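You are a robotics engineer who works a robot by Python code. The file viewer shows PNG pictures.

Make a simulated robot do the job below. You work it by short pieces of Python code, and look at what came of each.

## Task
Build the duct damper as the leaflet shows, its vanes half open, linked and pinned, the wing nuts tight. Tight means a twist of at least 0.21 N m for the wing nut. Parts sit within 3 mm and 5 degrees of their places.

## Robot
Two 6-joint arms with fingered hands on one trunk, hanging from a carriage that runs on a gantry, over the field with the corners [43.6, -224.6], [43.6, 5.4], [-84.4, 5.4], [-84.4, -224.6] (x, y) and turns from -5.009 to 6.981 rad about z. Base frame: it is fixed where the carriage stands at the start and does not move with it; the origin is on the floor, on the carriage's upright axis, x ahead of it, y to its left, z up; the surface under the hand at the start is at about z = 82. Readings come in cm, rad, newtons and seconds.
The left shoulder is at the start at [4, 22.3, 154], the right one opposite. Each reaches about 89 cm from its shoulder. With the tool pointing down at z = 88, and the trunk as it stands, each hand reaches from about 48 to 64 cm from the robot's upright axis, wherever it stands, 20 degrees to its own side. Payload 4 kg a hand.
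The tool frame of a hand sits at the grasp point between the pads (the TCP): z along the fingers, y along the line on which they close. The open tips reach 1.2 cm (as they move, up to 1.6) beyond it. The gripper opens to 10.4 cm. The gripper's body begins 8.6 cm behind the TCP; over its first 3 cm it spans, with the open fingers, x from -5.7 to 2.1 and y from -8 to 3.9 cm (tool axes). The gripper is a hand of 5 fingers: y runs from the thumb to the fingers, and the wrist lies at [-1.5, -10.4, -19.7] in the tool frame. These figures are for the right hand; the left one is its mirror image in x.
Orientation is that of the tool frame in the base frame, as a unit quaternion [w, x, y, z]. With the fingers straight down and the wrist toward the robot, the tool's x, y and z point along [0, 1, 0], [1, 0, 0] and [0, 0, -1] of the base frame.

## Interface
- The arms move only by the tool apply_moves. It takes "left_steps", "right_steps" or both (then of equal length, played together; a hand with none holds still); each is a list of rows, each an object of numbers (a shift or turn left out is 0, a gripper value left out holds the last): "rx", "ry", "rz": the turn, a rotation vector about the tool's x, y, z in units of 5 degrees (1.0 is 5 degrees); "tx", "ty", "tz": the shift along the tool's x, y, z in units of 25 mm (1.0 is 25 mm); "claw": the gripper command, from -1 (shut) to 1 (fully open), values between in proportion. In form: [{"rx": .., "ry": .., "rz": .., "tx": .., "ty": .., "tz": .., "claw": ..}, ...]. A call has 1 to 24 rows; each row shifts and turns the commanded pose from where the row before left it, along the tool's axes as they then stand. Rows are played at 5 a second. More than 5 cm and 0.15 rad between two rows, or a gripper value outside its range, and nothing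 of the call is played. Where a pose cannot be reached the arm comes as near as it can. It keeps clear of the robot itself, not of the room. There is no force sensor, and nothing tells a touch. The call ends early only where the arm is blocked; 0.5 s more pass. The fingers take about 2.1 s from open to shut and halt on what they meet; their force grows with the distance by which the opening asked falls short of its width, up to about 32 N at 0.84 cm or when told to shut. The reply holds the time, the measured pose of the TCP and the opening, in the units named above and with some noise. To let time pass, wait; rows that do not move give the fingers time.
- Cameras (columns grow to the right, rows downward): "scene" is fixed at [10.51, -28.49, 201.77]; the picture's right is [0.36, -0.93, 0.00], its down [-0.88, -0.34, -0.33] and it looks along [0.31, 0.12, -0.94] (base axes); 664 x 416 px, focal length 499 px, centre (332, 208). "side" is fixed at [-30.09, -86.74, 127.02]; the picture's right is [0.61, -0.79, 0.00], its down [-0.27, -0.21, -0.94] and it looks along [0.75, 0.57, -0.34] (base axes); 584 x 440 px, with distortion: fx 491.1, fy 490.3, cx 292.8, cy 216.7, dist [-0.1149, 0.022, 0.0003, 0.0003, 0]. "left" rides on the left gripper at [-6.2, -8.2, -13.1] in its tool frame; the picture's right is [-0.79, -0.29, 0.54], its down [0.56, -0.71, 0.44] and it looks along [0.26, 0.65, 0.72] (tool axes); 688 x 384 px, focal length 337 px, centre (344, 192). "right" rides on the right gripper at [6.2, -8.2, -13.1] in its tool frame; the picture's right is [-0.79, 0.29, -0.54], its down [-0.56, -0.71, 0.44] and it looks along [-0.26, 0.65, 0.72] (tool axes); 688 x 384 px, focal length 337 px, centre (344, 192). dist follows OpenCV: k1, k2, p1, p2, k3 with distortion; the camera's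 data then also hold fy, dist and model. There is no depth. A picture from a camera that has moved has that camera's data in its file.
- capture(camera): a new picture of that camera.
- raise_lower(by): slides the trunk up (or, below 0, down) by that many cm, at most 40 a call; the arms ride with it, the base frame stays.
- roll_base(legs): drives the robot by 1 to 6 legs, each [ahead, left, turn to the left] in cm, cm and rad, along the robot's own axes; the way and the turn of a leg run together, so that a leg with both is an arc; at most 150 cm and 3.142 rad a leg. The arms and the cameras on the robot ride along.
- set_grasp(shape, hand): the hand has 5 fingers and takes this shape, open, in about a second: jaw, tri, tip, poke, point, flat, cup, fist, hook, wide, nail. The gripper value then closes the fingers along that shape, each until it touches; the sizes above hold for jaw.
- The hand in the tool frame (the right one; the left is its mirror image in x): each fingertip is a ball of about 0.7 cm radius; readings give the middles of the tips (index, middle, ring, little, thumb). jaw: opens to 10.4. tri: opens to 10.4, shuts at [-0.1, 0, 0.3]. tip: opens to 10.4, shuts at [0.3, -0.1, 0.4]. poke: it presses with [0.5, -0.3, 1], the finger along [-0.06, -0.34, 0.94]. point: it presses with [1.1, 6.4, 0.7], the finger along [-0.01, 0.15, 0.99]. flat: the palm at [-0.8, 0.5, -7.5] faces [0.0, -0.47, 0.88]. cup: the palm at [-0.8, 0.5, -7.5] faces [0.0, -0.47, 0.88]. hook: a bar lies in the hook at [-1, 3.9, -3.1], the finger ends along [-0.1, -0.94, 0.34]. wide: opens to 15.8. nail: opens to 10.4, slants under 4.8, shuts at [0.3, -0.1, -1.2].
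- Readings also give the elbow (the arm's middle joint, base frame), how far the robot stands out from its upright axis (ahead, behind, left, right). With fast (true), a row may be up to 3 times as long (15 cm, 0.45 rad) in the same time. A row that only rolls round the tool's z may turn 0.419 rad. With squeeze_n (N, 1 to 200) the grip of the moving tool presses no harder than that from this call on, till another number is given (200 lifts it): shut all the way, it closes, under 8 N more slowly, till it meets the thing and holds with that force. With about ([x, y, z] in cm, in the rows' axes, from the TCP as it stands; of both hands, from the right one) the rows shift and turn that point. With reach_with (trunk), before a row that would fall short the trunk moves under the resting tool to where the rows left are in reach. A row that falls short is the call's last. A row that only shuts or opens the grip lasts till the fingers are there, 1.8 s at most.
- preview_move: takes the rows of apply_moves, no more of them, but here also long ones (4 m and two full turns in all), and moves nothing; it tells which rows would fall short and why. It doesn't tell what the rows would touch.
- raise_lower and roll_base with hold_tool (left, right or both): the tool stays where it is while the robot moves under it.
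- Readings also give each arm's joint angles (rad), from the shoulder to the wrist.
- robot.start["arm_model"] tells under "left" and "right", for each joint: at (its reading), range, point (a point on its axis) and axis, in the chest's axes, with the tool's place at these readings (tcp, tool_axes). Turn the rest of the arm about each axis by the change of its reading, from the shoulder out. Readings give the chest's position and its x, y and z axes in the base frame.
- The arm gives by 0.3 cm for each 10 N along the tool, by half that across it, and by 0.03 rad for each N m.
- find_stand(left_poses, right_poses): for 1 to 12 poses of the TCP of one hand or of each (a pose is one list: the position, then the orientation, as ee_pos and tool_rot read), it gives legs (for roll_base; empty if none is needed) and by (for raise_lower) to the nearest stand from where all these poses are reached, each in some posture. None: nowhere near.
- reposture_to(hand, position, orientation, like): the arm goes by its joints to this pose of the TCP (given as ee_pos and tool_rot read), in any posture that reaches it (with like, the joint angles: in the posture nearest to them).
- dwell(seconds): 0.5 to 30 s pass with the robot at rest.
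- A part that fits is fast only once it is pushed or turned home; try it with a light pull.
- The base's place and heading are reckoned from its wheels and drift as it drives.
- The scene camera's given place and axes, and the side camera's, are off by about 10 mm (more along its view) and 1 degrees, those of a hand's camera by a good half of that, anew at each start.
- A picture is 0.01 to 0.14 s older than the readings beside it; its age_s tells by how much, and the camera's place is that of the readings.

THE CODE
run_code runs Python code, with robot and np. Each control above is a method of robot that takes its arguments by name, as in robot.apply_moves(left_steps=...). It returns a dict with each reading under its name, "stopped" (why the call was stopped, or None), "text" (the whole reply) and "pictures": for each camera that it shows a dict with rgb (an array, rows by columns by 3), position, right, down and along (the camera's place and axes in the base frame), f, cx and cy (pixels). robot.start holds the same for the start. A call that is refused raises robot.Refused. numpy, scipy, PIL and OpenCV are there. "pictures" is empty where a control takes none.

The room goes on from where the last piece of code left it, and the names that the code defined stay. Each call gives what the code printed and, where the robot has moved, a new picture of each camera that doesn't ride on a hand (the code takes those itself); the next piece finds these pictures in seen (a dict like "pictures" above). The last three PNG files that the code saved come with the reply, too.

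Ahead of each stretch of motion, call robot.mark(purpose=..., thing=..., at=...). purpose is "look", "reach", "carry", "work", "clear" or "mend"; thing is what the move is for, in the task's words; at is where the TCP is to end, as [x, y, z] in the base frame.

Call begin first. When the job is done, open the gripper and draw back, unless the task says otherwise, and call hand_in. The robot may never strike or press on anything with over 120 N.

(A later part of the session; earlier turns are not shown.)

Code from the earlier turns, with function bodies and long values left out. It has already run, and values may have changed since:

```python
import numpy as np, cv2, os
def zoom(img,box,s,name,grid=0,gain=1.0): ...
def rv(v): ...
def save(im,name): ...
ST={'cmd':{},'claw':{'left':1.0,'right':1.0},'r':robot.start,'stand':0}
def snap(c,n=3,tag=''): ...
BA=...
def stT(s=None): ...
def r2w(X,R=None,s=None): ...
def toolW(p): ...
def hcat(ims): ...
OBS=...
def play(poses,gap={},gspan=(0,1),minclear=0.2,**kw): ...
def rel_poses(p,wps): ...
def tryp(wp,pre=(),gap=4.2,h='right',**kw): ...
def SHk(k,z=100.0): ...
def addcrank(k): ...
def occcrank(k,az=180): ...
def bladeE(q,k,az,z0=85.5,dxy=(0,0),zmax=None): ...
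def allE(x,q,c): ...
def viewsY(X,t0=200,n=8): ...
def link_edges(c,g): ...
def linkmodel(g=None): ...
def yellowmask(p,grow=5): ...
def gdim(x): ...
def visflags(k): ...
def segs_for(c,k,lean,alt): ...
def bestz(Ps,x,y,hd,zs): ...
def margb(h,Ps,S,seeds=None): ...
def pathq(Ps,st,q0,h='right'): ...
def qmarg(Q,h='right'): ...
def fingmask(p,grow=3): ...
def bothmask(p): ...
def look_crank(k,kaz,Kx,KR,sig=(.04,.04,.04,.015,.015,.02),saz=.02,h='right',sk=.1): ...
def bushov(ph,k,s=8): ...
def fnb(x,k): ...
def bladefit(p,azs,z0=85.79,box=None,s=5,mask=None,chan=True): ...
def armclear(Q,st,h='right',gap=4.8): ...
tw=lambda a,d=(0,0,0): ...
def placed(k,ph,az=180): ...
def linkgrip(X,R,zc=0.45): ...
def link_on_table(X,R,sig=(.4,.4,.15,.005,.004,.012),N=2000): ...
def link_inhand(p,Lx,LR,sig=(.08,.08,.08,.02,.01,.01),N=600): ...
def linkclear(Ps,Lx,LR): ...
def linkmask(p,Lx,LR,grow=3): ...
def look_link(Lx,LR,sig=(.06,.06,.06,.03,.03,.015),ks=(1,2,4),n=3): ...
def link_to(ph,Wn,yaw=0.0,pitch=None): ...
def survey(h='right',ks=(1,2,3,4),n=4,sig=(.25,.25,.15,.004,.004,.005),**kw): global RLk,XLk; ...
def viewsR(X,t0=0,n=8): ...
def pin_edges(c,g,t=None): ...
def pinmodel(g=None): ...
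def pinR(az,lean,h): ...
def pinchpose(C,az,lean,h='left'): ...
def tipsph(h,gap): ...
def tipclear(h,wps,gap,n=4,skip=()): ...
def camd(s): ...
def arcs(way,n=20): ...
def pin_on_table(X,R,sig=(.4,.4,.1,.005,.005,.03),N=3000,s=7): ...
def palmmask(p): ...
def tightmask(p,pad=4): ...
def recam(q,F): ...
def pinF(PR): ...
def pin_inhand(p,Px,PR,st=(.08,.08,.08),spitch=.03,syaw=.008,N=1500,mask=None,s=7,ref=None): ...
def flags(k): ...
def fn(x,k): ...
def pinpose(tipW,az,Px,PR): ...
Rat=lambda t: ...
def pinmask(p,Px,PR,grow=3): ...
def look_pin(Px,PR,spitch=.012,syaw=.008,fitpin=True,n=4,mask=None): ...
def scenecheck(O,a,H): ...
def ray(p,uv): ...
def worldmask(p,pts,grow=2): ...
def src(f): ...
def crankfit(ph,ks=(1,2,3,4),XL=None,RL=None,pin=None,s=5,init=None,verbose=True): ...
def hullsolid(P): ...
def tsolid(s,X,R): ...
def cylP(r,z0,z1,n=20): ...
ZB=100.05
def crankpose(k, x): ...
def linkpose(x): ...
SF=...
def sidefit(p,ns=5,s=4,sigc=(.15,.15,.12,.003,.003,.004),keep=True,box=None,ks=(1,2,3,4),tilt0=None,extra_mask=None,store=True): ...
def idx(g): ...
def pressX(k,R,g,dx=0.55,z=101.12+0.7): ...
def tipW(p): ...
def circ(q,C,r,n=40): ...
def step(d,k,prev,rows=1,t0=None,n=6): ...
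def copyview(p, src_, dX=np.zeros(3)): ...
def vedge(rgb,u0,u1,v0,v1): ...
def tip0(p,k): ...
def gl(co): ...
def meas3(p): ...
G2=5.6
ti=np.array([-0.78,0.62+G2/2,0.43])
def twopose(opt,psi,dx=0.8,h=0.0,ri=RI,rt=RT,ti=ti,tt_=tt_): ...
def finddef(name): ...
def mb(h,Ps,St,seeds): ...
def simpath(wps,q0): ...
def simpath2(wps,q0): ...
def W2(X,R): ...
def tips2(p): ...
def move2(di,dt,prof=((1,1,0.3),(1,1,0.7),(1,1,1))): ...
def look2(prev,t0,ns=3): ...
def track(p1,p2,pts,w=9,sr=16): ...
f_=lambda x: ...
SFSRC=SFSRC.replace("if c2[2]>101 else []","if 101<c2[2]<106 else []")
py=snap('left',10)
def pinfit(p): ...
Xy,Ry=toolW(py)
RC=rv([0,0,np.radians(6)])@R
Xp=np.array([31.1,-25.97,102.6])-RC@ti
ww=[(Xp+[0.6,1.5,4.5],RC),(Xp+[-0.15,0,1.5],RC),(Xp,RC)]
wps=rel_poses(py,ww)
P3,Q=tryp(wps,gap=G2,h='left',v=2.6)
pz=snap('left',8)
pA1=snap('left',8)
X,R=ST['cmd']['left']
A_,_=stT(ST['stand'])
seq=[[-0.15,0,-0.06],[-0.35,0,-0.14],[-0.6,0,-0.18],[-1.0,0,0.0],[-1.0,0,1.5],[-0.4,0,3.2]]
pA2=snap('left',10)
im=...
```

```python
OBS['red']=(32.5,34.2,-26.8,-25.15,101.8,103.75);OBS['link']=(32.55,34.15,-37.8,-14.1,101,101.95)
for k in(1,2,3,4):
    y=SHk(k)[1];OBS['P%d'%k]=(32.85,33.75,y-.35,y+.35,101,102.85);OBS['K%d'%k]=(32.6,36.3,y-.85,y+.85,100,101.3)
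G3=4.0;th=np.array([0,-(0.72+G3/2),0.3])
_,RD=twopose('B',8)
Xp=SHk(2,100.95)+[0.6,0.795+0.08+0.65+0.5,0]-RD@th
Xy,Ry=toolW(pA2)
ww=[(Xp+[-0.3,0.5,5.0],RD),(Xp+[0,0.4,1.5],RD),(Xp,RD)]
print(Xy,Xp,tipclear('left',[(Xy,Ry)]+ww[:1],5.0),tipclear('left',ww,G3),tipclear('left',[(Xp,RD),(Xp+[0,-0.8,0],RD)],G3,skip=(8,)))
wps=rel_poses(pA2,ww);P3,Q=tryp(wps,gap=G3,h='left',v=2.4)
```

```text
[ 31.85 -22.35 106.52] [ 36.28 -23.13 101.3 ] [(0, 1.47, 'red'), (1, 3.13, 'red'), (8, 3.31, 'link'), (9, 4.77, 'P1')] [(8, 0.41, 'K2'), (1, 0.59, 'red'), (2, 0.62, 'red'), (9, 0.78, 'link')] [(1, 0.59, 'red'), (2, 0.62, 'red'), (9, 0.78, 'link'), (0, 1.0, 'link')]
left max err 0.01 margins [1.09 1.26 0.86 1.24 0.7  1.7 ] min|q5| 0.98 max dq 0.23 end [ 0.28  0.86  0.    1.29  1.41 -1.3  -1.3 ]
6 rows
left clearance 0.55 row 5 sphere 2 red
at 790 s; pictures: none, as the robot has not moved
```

```python
robot.mark(purpose='mend',thing='crank',at=[float(v) for v in wps[-1][0]+[0,-0.65,0]])
ww=[(Xy+[1.5,0,0.6],Ry),(Xp+[0,0.5,5.0],RD),(Xp+[0,0.4,1.5],RD),(Xp,RD)]
wps=rel_poses(pA2,ww);P3,Q=tryp(wps,gap=G3,h='left',v=2.2)
play({'left':P3},gap={'left':G3},gspan=(0,0.55),minclear=-5)
for k in(1,2,3,4): SF['k'][k][0]=0.05
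SF['k'][2][1:3]=[0.02,0.04];SF['l'][0]=0;SF['pin']=np.array([33.36,-25.98,101.88])
T6={1:.09,2:.09,3:.09,4:.09,'l':[0,0,-0.06,0,0,0.09]}
def look3(prev,ns=3):
    p=snap('left',10);BA['view'][p['id']]=BA['view'][prev['id']].copy()
    xs,im=sidefit(p,ns=ns,tilt0=T6,box=(320,100,520,384),sigc=(.2,.2,.15,.003,.003,.004));save(im,'a.png')
    Xw,Rw=toolW(p);print('thumb rel. shaft 2, crank top',Xw+Rw@p['tips'][4]-SHk(2,101.12),p['tips'][4],'TCP',Xw)
    save(hcat([zoom(v['rgb'],(340,240,480,384),6,None,10,1.4) for v in(prev,p)]),'b.png');return p,xs
pA3,xs=look3(pA2)
```

```text
left max err 0.02 margins [1.02 1.26 0.82 1.23 0.69 1.7 ] min|q5| 0.89 max dq 0.21 end [ 0.28  0.86  0.    1.29  1.41 -1.3  -1.3 ]
7 rows
left clearance 0.55 row 6 sphere 2 red
left clearance 0.63 row 6 sphere 9 link
left t=792.1 pos [ 36.17 -23.42 101.2 ] err [-0.4  -0.76  0.08] rot err(deg) [-0.11 -0.3  -0.11] gap 4.05 
cam nudge [-0.03 -0.02 -0.18] [-0.11  0.04  0.06] sd [0.04 0.03 0.04] rms 0.29 [11.  10.5  9.5]
 crank 1 dx 0.05 dy 0.05 dz -0.01 az 179.4 TILT 3.4 (sd 4.0) side -0.3 | bush [-0. -0.]
 crank 2 dx 0.02 dy 0.05 dz -0.01 az 184.0 TILT 4.6 (sd 0.4) side 0.1 | bush [-0.01 -0.01]
 crank 3 dx 0.06 dy -0.09 dz 0.00 az 179.2 TILT 5.1 (sd 0.3) side -0.2 | bush [-0.01 -0.01]
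 crank 4 dx 0.06 dy -0.11 dz -0.00 az 178.4 TILT 5.3 (sd 0.4) side -0.3 | bush [ 0.01 -0.  ]
 link [-0.01 -0.02 -0.02] yaw,pitch,roll [ 0.1 -0.1  4.9] sd roll 0.6
thumb rel. shaft 2, crank top [ 0.4   2.02 -0.21] [-0.03 -2.84  0.33] TCP [ 36.13 -23.25 101.3 ]
at 792 s; pictures: scene, side, a.png, b.png
```

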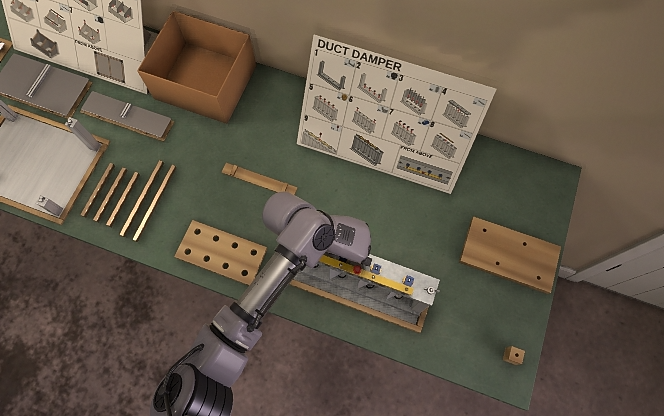

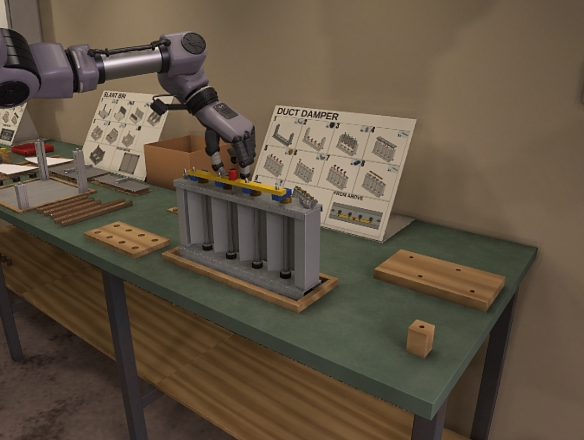

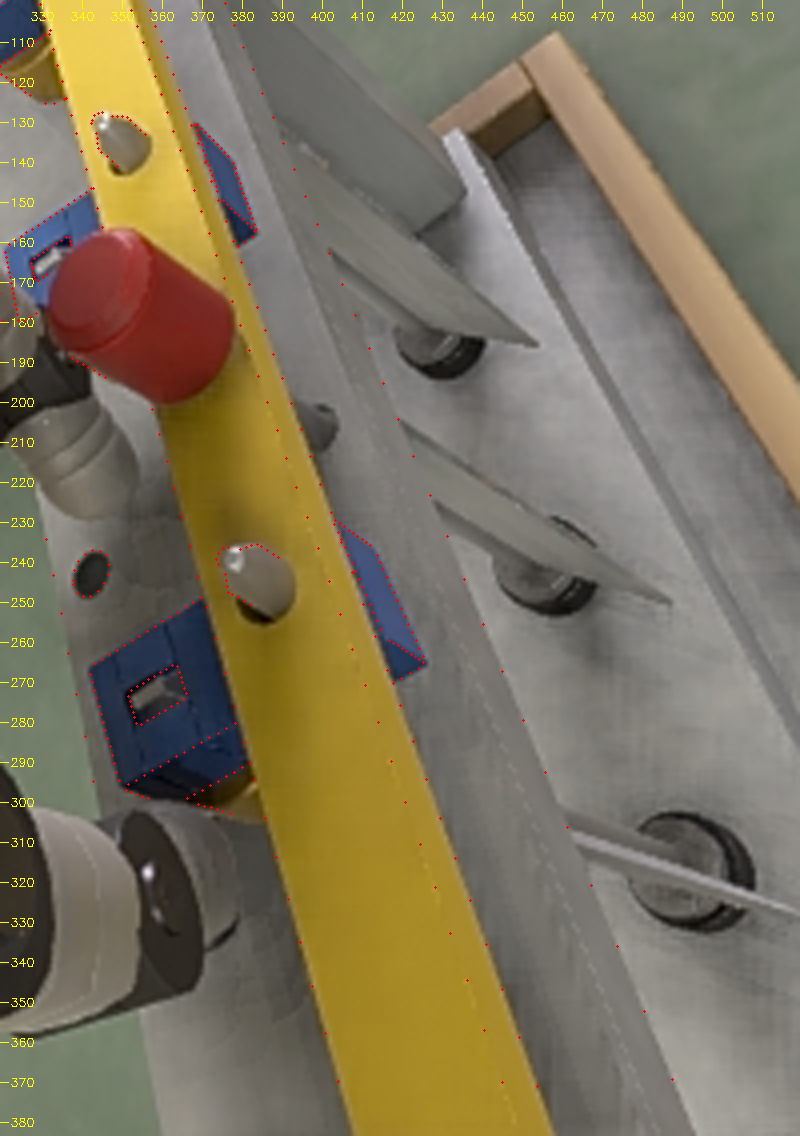

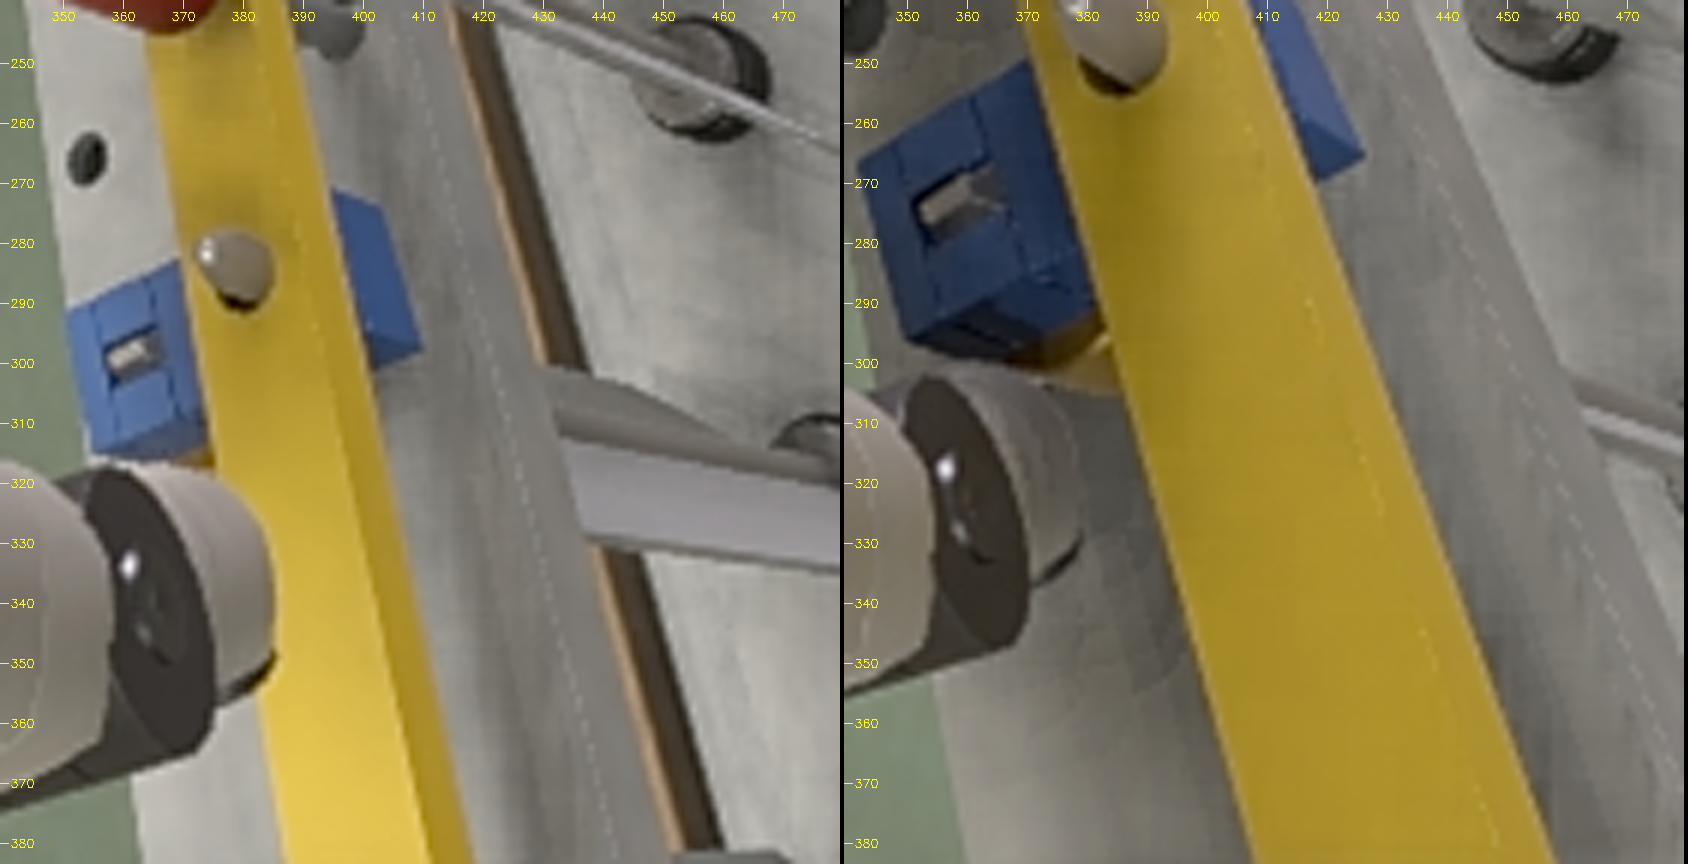

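```python
def nud(d,rows=1):
    X,R=ST['cmd']['left'];A_,_=stT(ST['stand']);d=A_.T@np.array(d,float)
    play({'left':[(X+d*(i+1)/rows,R) for i in range(rows)]},minclear=-5)
def look3(prev,ns=3):
    p=snap('left',10);BA['view'][p['id']]=BA['view'][prev['id']].copy()
    xs,im=sidefit(p,ns=ns,tilt0=T6,box=(320,100,520,384),sigc=(.2,.2,.15,.003,.003,.004));save(im,'a.png')
    Xw,Rw=toolW(p);print('thumb rel. shaft 2, crank top',Xw+Rw@p['tips'][4]-SHk(2,101.12),p['tips'][4],'TCP',Xw)
    save(hcat([zoom(v['rgb'],(330,220,450,350),7,None,10,1.4) for v in(prev,p)]),'b.png');return p,xs
nud([0.22,-0.45,0],2)
pA4,xs=look3(pA3)
```

```text
left clearance 0.64 row 0 sphere 2 red
left t=792.8 pos [ 36.54 -23.75 101.18] err [-0.24 -0.64  0.06] rot err(deg) [-0.11 -0.3  -0.11] gap 4.1 
cam nudge [ 0.06 -0.04 -0.12] [-0.03 -0.03 -0.16] sd [0.04 0.03 0.04] rms 0.29 [10.9 10.9 10.4]
 crank 1 dx 0.05 dy 0.05 dz -0.01 az 179.4 TILT 3.4 (sd 4.0) side -0.3 | bush [-0. -0.]
 crank 2 dx 0.04 dy -0.02 dz -0.00 az 182.4 TILT 4.3 (sd 0.3) side 0.5 | bush [ 0. -0.]
 crank 3 dx 0.03 dy -0.08 dz -0.00 az 179.3 TILT 4.9 (sd 0.4) side -0.1 | bush [0. 0.]
 crank 4 dx 0.05 dy -0.12 dz 0.00 az 178.4 TILT 5.0 (sd 0.4) side -0.5 | bush [ 0.   -0.01]
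 link [-0.02 -0.03 -0.01] yaw,pitch,roll [ 0.  -0.1  4.8] sd roll 0.5
thumb rel. shaft 2, crank top [ 0.72  1.57 -0.29] [-0.03 -2.84  0.33] TCP [ 36.44 -23.7  101.23]
at 793 s; pictures: scene, side, a.png, b.png
```

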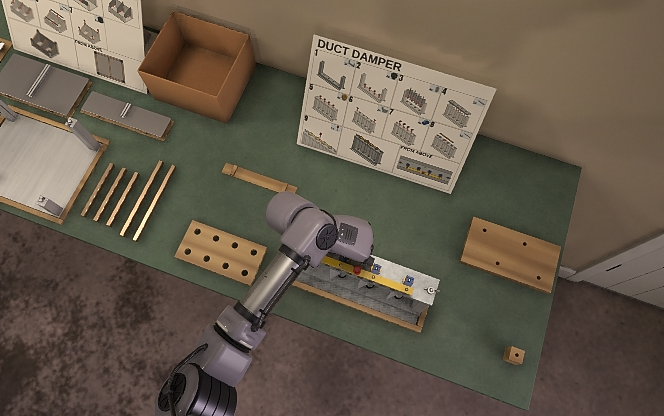

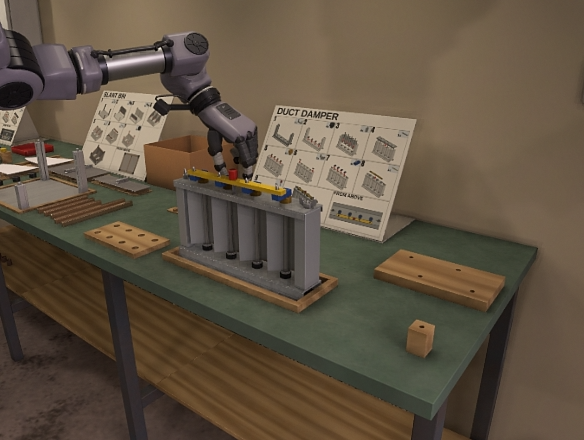

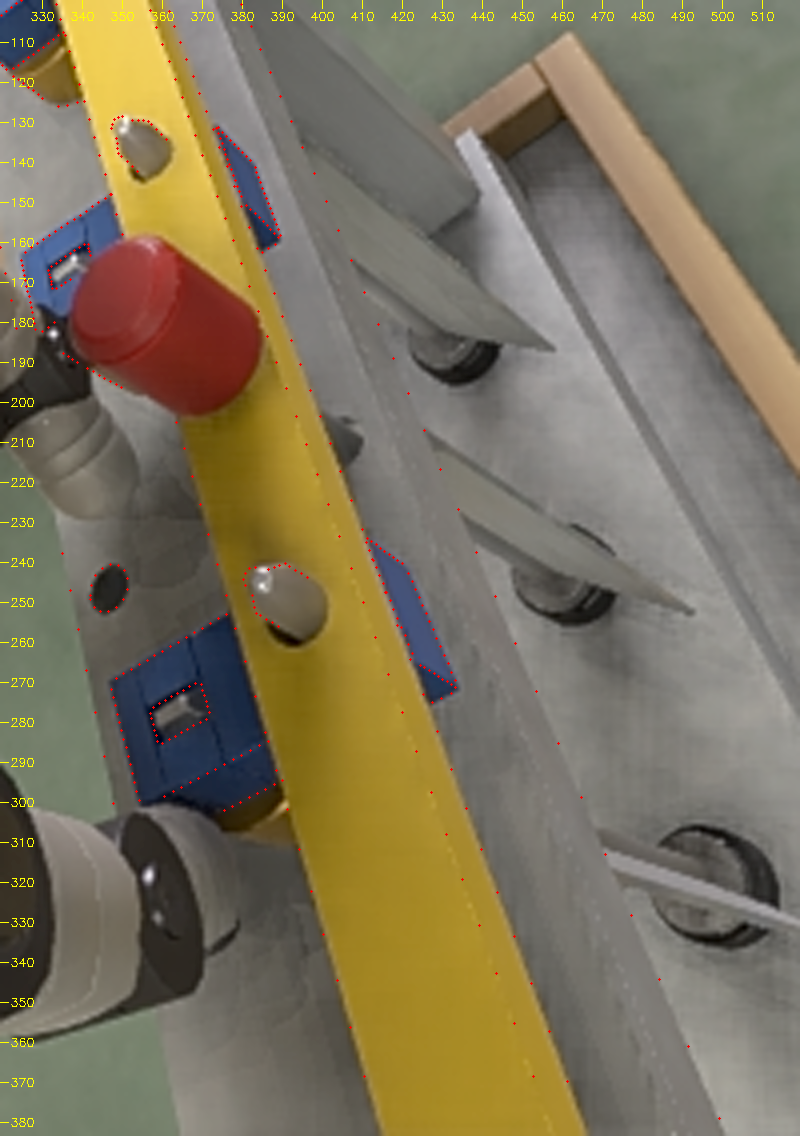

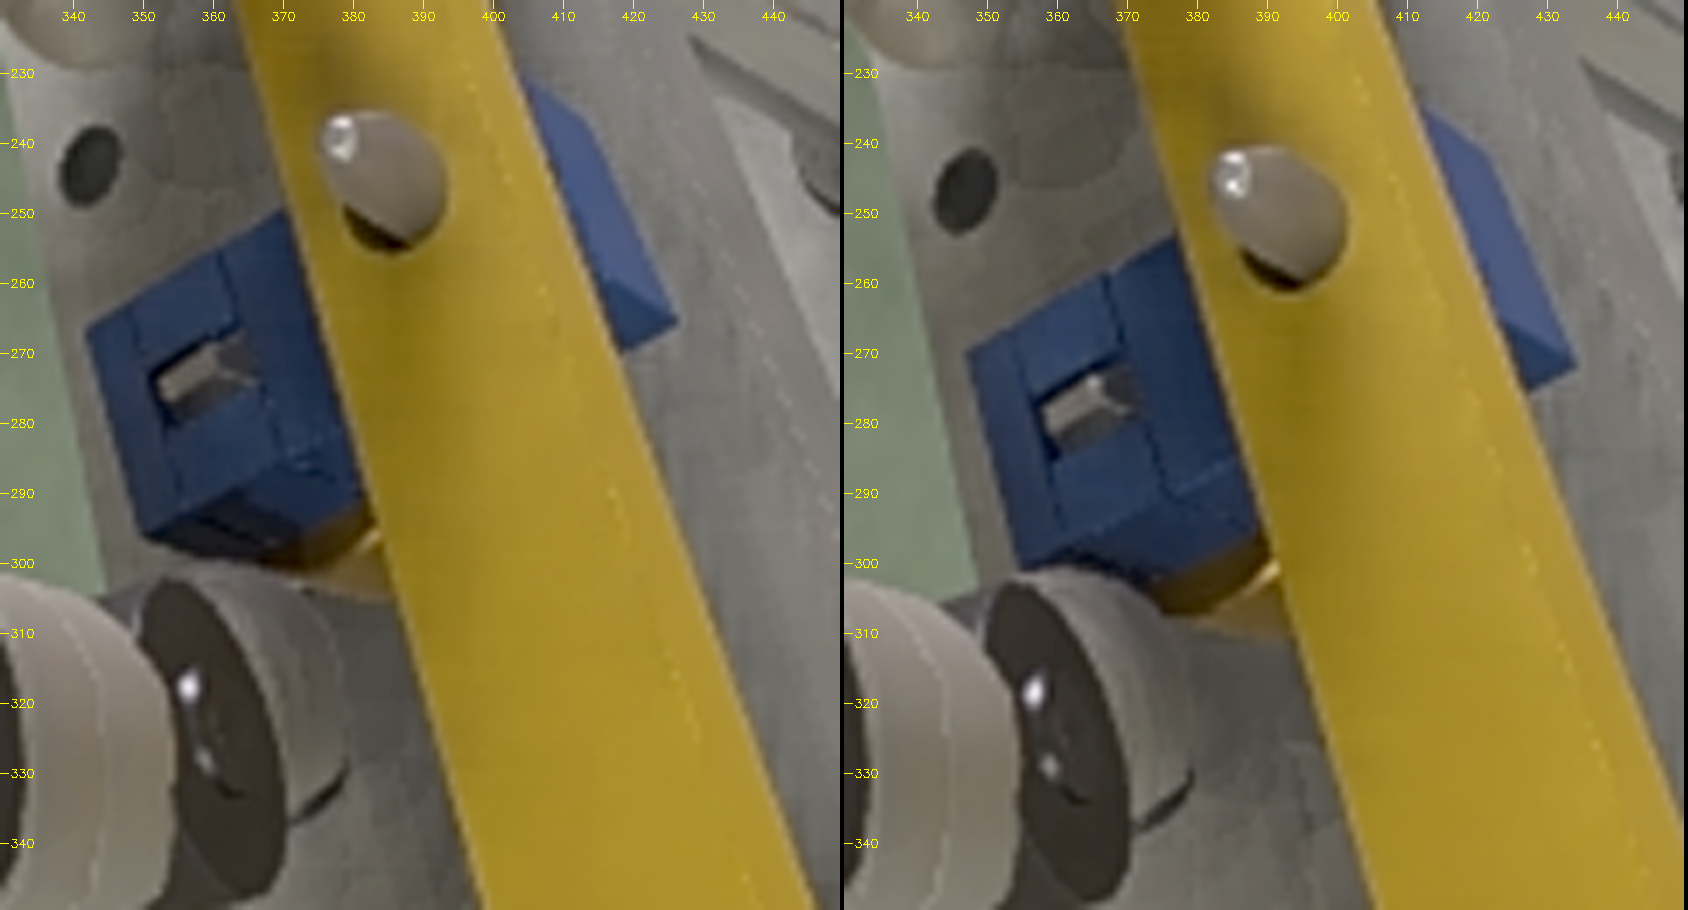

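```python
nud([0,-0.1,0],1)
SF['k'][2][1:3]=[-0.03,0.02]
pA5,xs=look3(pA4)
for v in (pA3,pA4,pA5): bladefit(v,{2:138,3:134,4:133})
```

```text
left clearance 0.79 row 0 sphere 2 red
left t=793.3 pos [ 36.68 -23.86 101.26] err [-0.1  -0.65  0.14] rot err(deg) [-0.11 -0.3  -0.11] gap 4.1 
cam nudge [-0.01 -0.02  0.14] [ 0.02 -0.01  0.1 ] sd [0.04 0.04 0.04] rms 0.29 [10.9 10.9 10.9]
 crank 1 dx 0.05 dy 0.05 dz -0.01 az 179.4 TILT 3.4 (sd 4.0) side -0.3 | bush [-0. -0.]
 crank 2 dx 0.03 dy -0.04 dz -0.01 az 181.7 TILT 4.4 (sd 0.3) side 0.1 | bush [0. 0.]
 crank 3 dx 0.03 dy -0.08 dz -0.00 az 179.3 TILT 5.2 (sd 0.3) side -0.3 | bush [-0. -0.]
 crank 4 dx 0.04 dy -0.12 dz -0.00 az 178.7 TILT 5.2 (sd 0.4) side -0.3 | bush [-0.   -0.02]
 link [-0.02 -0.03 -0.03] yaw,pitch,roll [ 0.  -0.2  5. ] sd roll 0.5
thumb rel. shaft 2, crank top [ 0.74  1.51 -0.32] [-0.02 -2.86  0.35] TCP [ 36.45 -23.78 101.21]
shift [-0.29  0.07 -0.03] {2: '138.0+-0.3', 3: '132.3+-0.4', 4: '131.8+-0.4'} rms 0.33
shift [-0.28  0.04 -0.05] {2: '139.9+-0.3', 3: '132.1+-0.4', 4: '131.7+-0.4'} rms 0.34
shift [-0.26  0.04 -0.03] {2: '137.2+-0.3', 3: '132.4+-0.3', 4: '132.2+-0.4'} rms 0.32
at 793 s; pictures: scene, side, a.png, b.png
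```

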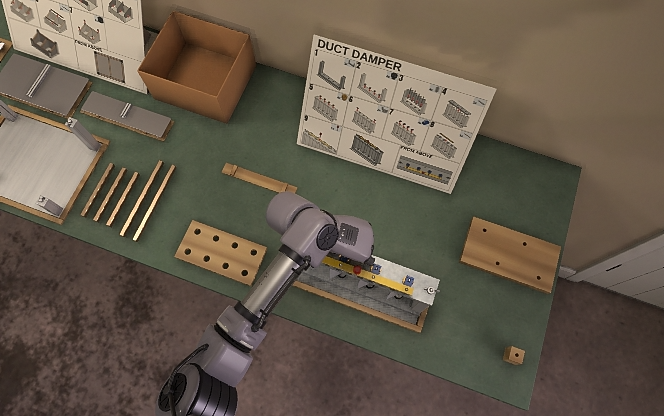

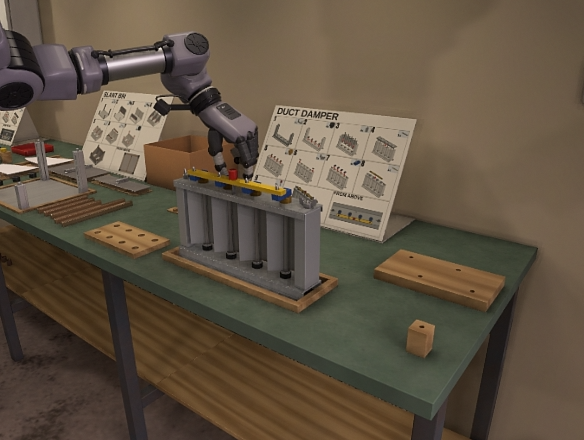

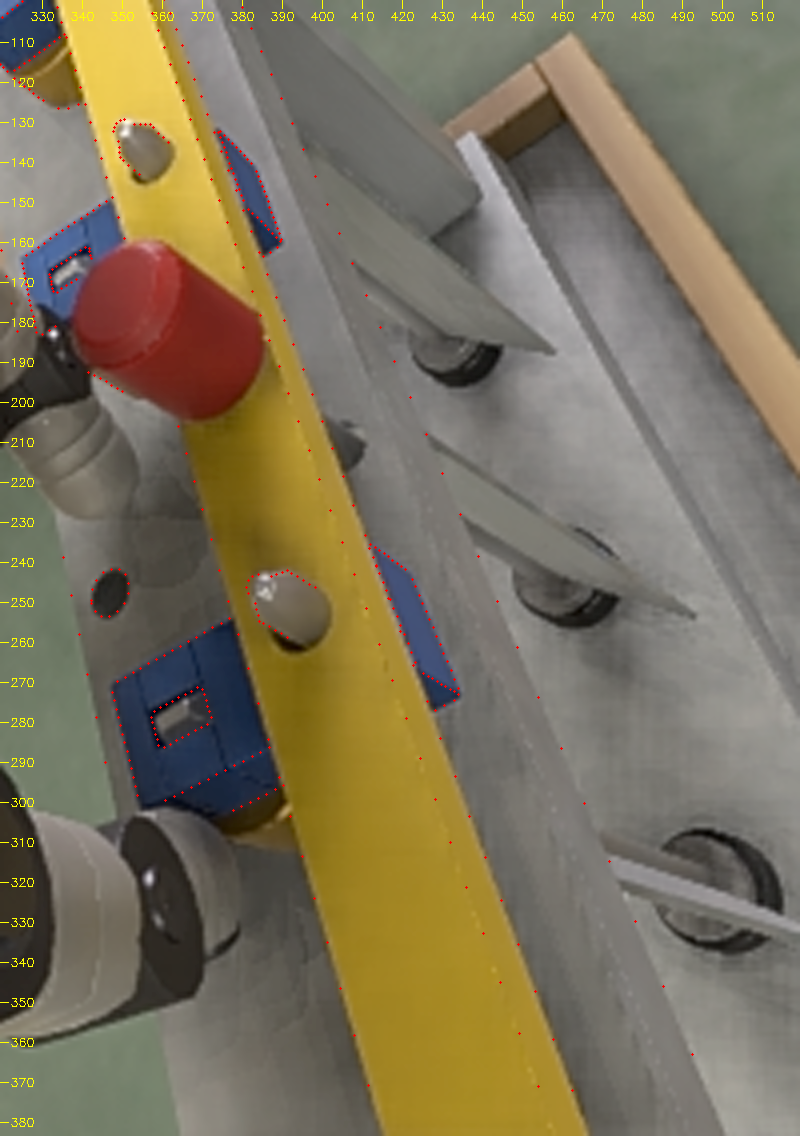

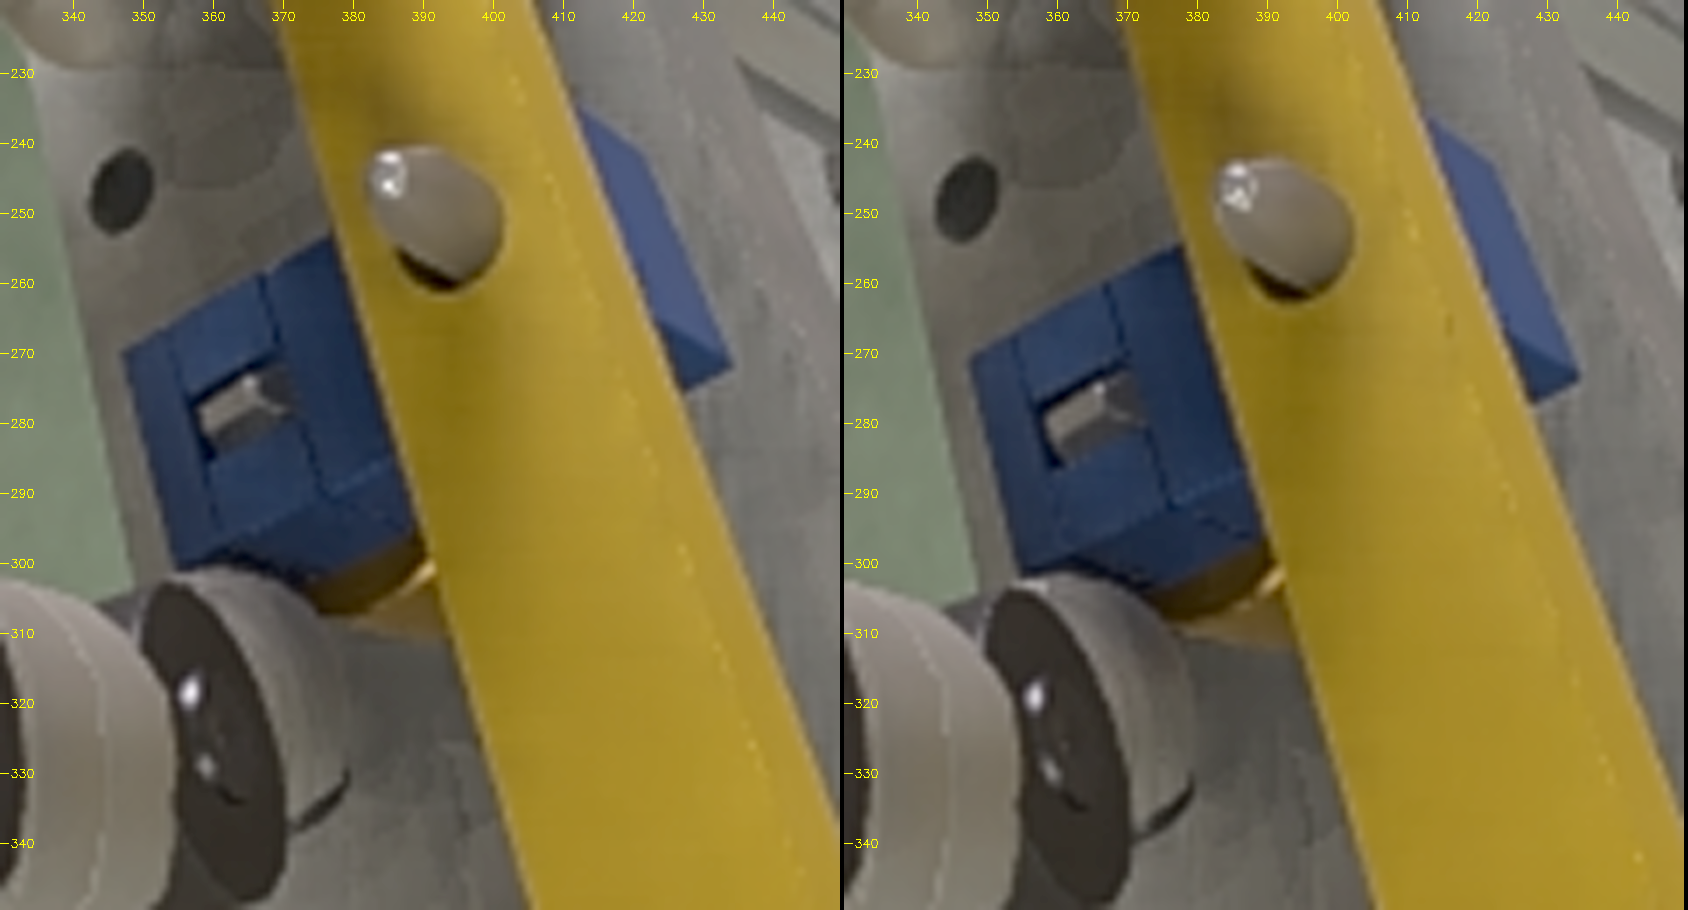

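```python
nud([0,-0.07,0],1)
pA6=snap('left',8);BA['view'][pA6['id']]=BA['view'][pA5['id']].copy()
xs,im=sidefit(pA6,ns=2,tilt0=T6,box=(320,100,520,384),sigc=(.2,.2,.15,.003,.003,.004))
Xy,Ry=toolW(pA6)
# go back to the commanded pose from which the first push began, a little nearer
Xz,Rz_=pz['cmd'];Xc,Rc0=ST['cmd']['left'];A_,_=stT(ST['stand'])
Xn=Xz+A_.T@np.array([0.45,0.05,0.0])
wps=[(Xc+[0,0.7,0.1],Rc0),(Xc+[0,0.8,2.2],Rc0),(Xc+[-0.5,0.8,4.6],Rc0),(Xn+[-0.3,0,3.6],Rz_),(Xn+[-0.45,0,1.2],Rz_),(Xn,Rz_)]
P3,Q=tryp(wps,gap=G3,h='left',v=2.2)
off=Xy-r2w(Xc)
print(tipclear('left',[(r2w(X)+off,A_@R) for X,R in P3],4.0),tipclear('left',[(r2w(X)+off,A_@R) for X,R in P3[2:]],G2))
```

```text
left clearance 0.81 row 0 sphere 2 red
left t=794.0 pos [ 36.43 -23.9  101.2 ] err [-0.35 -0.62  0.08] rot err(deg) [-0.11 -0.3  -0.11] gap 4.14 
cam nudge [-0.07 -0.01 -0.1 ] [-0.    0.01  0.01] sd [0.04 0.03 0.04] rms 0.29 [10.9  7.9]
 crank 1 dx 0.05 dy 0.05 dz -0.01 az 179.4 TILT 3.4 (sd 4.0) side -0.3 | bush [0. 0.]
 crank 2 dx 0.05 dy -0.07 dz -0.00 az 180.9 TILT 4.3 (sd 0.3) side 0.2 | bush [0.01 0.01]
 crank 3 dx 0.04 dy -0.09 dz -0.00 az 179.2 TILT 5.0 (sd 0.3) side -0.4 | bush [-0. -0.]
 crank 4 dx 0.05 dy -0.12 dz 0.00 az 178.6 TILT 5.0 (sd 0.4) side -0.4 | bush [ 0.01 -0.01]
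 link [-0.02 -0.02 -0.01] yaw,pitch,roll [ 0.1 -0.1  4.4] sd roll 0.5
left max err 0.02 margins [0.91 1.26 0.78 1.18 0.69 1.71] min|q5| 0.77 max dq 0.27 end [-0.17  1.15  0.    1.68  1.58 -0.86 -1.04]
8 rows
left clearance 0.15 row 7 sphere 5 red
[(8, 0.37, 'K2'), (0, 0.62, 'red'), (1, 0.73, 'red'), (9, 1.1, 'link')] [(0, 0.45, 'red'), (1, 0.81, 'red'), (8, 1.35, 'link'), (6, 2.26, 'red')]
at 794 s; pictures: scene, side
```

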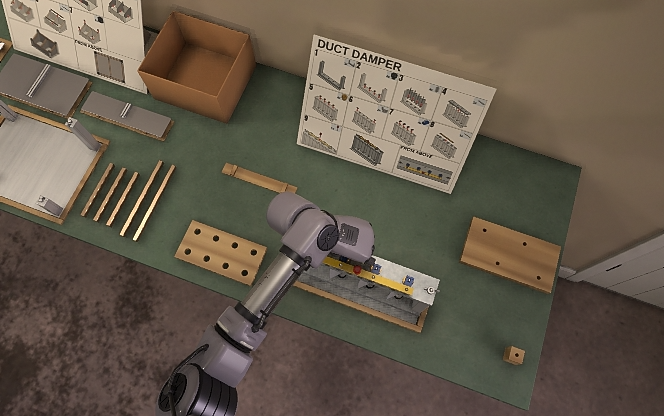

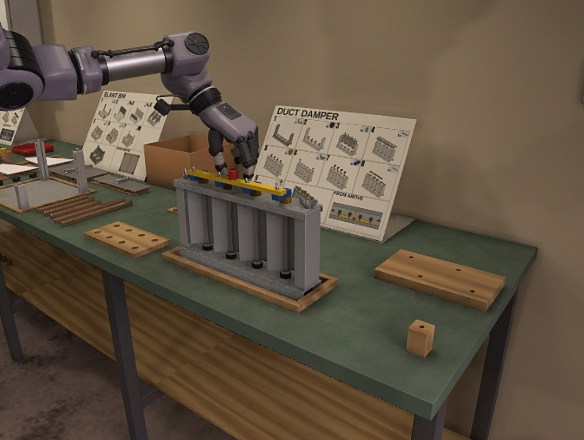

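```python
robot.mark(purpose='mend',thing='cranks',at=[float(v) for v in Xn+[1.2,0,0.4]])
play({'left':[(Xc+[0,0.35,0],Rc0)]+P3},gap={'left':G2},gspan=(0.3,0.75),minclear=-5)
pB1=snap('left',10);BA['view'][pB1['id']]=BA['view'][pz['id']].copy()
SF['k'][2][1:3]=[-0.03,0.01]
def look4(p,t0,prev,ns=4):
    xs,im=sidefit(p,ns=ns,tilt0=t0,box=(260,60,460,384),sigc=(.2,.2,.15,.003,.003,.004));save(im,'a.png')
    print('index',tipW(p),p['tips'][0],'TCP',toolW(p)[0])
    save(hcat([zoom(v['rgb'],(285,70,425,330),5,None,10,1.2) for v in(prev,p)]),'b.png');return xs
xs=look4(pB1,T6,pz)
```

```text
left clearance 0.11 row 7 sphere 4 red
left t=796.7 pos [ 31.46 -22.47 102.9 ] err [-0.19 -0.65 -0.09] rot err(deg) [-0.11 -0.23 -0.17] gap 5.36 
cam nudge [-0.07  0.02  0.07] [-0.03 -0.01 -0.01] sd [0.05 0.06 0.06] rms 0.29 [10.4 10.4 10.4 10.4]
 crank 1 dx 0.05 dy 0.05 dz -0.01 az 179.4 TILT 3.4 (sd 4.0) side -0.3 | bush [0. 0.]
 crank 2 dx 0.04 dy -0.08 dz -0.01 az 179.5 TILT 5.1 (sd 0.5) side -0.0 | bush [0. 0.]
 crank 3 dx -0.00 dy -0.03 dz -0.00 az 179.2 TILT 4.3 (sd 1.0) side -0.1 | bush [0. 0.]
 crank 4 dx 0.03 dy -0.09 dz -0.00 az 178.9 TILT 5.2 (sd 0.5) side -0.1 | bush [0. 0.]
 link [-0.05 -0.01 -0.05] yaw,pitch,roll [-0.  -0.1  5.3] sd roll 0.8
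index [ 31.18 -25.9  102.63] [-0.9   3.39  0.35] TCP [ 31.26 -22.41 103.07]
at 797 s; pictures: scene, side, a.png, b.png
```

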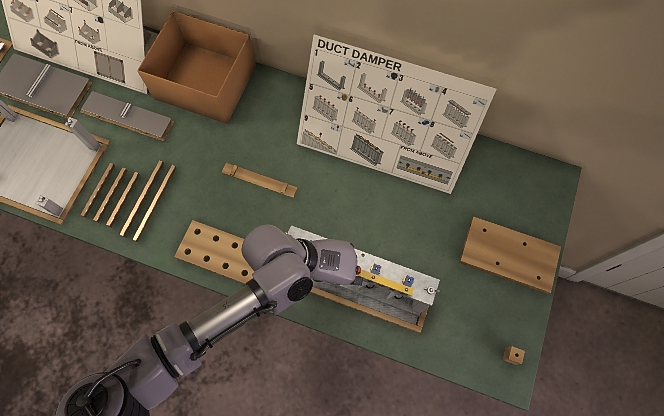

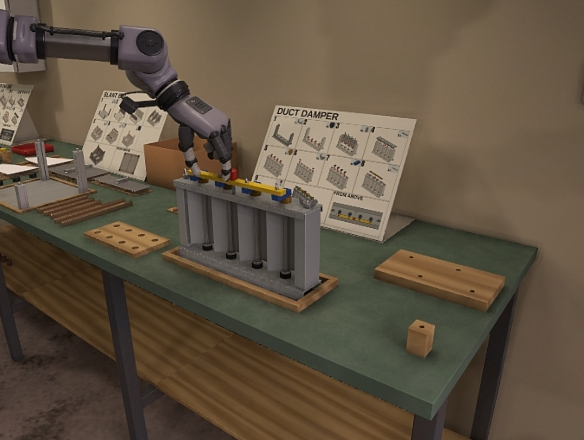

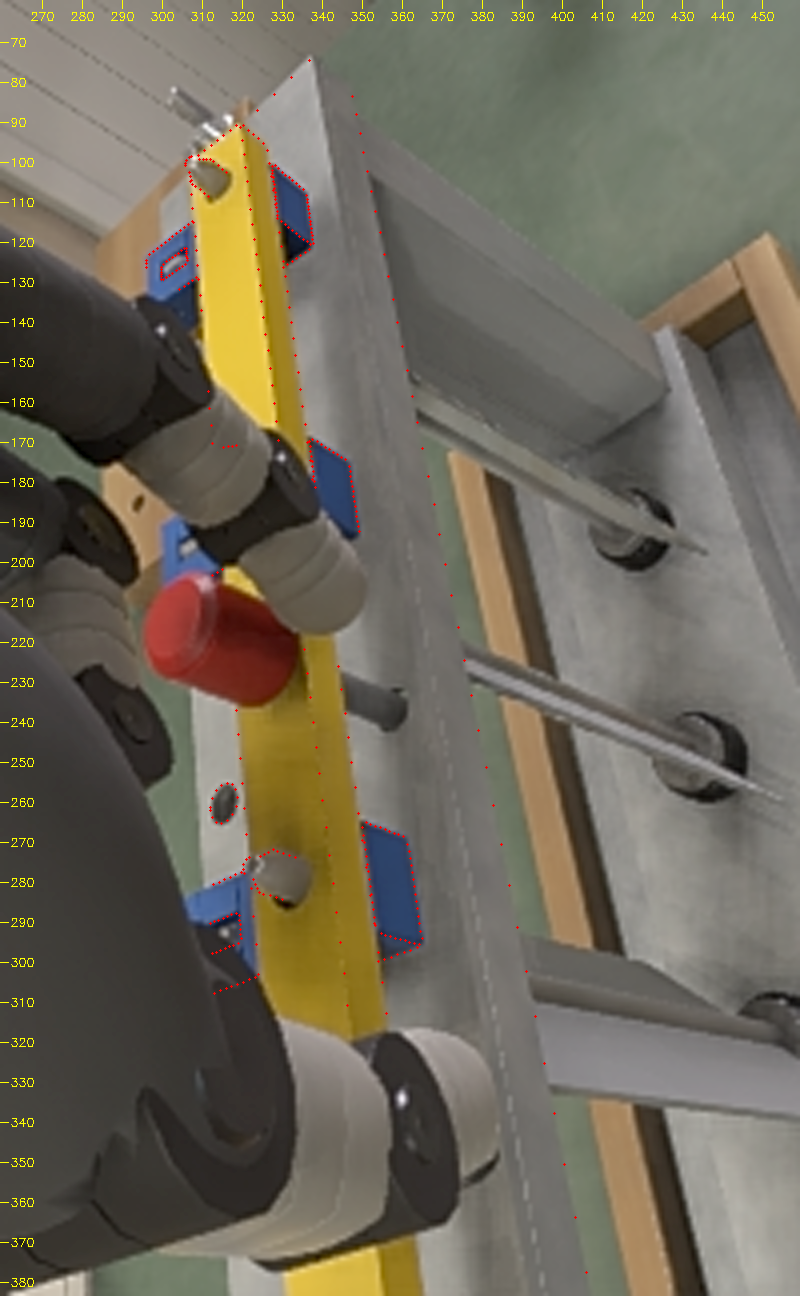

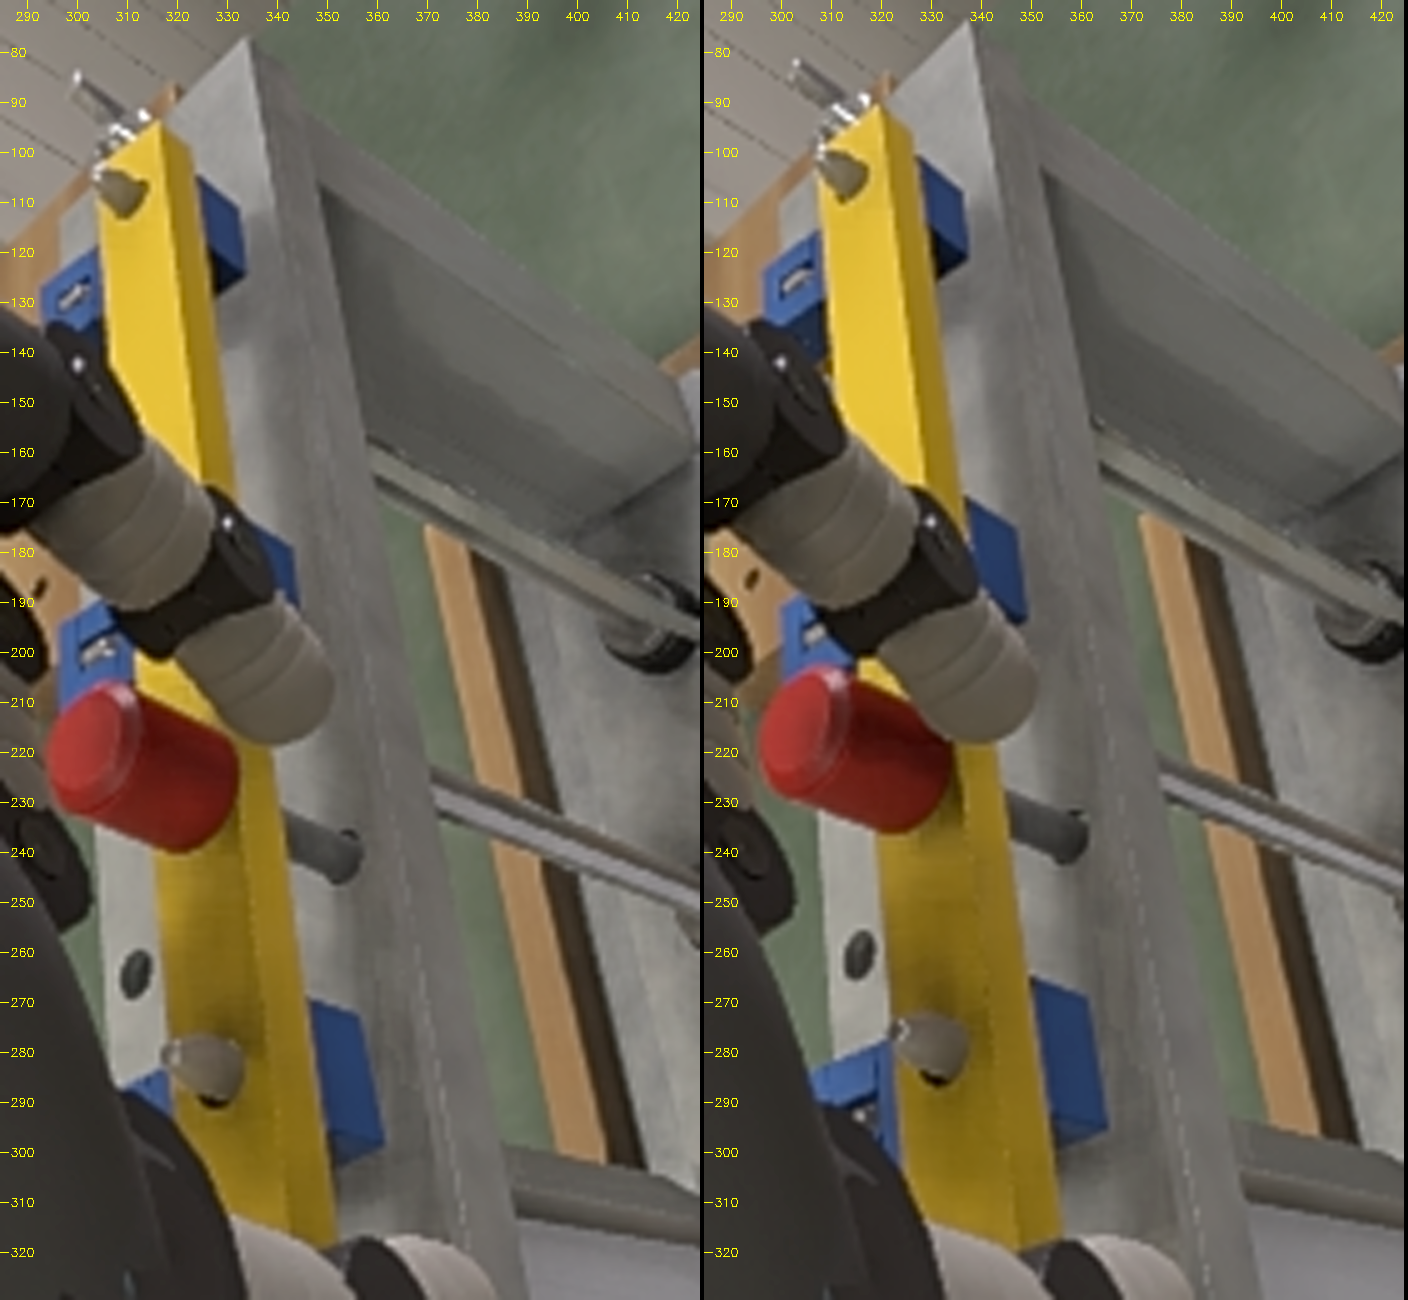

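```python
X,R=ST['cmd']['left'];A_,_=stT(ST['stand'])
seq=[[0.5,-0.02,0.0],[0.75,-0.03,0.08],[0.92,-0.03,0.18],[1.07,-0.03,0.32],[1.2,-0.03,0.45]]
play({'left':[(X+A_.T@np.array(d_),R) for d_ in seq]},minclear=-5)
pB2=snap('left',10);BA['view'][pB2['id']]=BA['view'][pA1['id']].copy()
SFSRC=SFSRC  # backward tilt pivots on the rear edge
def crankpose(k,x):
    R=rv([0,-x[3],0])@rv([x[4],0,0])@rv([0,0,np.pi+x[2]]);return SHk(k,ZB)+[x[0],x[1],(1.03 if x[3]>0 else 0.79)*abs(np.sin(x[3]))+x[5]],R
SF['pin']=np.array([33.65,-25.96,102.25]);SFl=SF['l'].copy();SF['l']=np.array([0.15,0,0.2,0,0,-0.05])
for k in(1,2,3,4): SF['k'][k][3]=-0.03
xs=look4(pB2,{1:-.06,2:-.06,3:-.06,4:-.06,'l':[0.2,0,0.28,0,0,-0.06]},pA1)
```

```text
left clearance -0.07 row 4 sphere 0 red
left t=798.2 pos [ 32.56 -22.47 103.52] err [-0.29 -0.6   0.08] rot err(deg) [-0.1  -0.23 -0.28] gap 5.85 
cam nudge [-0.15  0.22  0.09] [-0.04 -0.04  0.06] sd [0.05 0.05 0.06] rms 0.29 [11.3 11.3 11.3 11.3]
 crank 1 dx 0.05 dy 0.05 dz -0.01 az 179.4 TILT -1.7 (sd 4.0) side -0.3 | bush [-0.  0.]
 crank 2 dx 0.13 dy -0.01 dz -0.00 az 179.7 TILT -0.9 (sd 0.4) side -0.0 | bush [0. 0.]
 crank 3 dx 0.09 dy 0.04 dz -0.00 az 178.5 TILT -1.5 (sd 0.6) side -0.1 | bush [ 0.02 -0.01]
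 crank 4 dx 0.15 dy -0.07 dz 0.00 az 177.4 TILT 0.1 (sd 0.4) side -0.3 | bush [ 0.02 -0.  ]
 link [0.11 0.02 0.14] yaw,pitch,roll [-0.1  0.1 -1.1] sd roll 0.6
index [ 32.47 -26.18 103.02] [-0.87  3.57  0.45] TCP [ 32.47 -22.52 103.55]
at 798 s; pictures: scene, side, a.png, b.png
```

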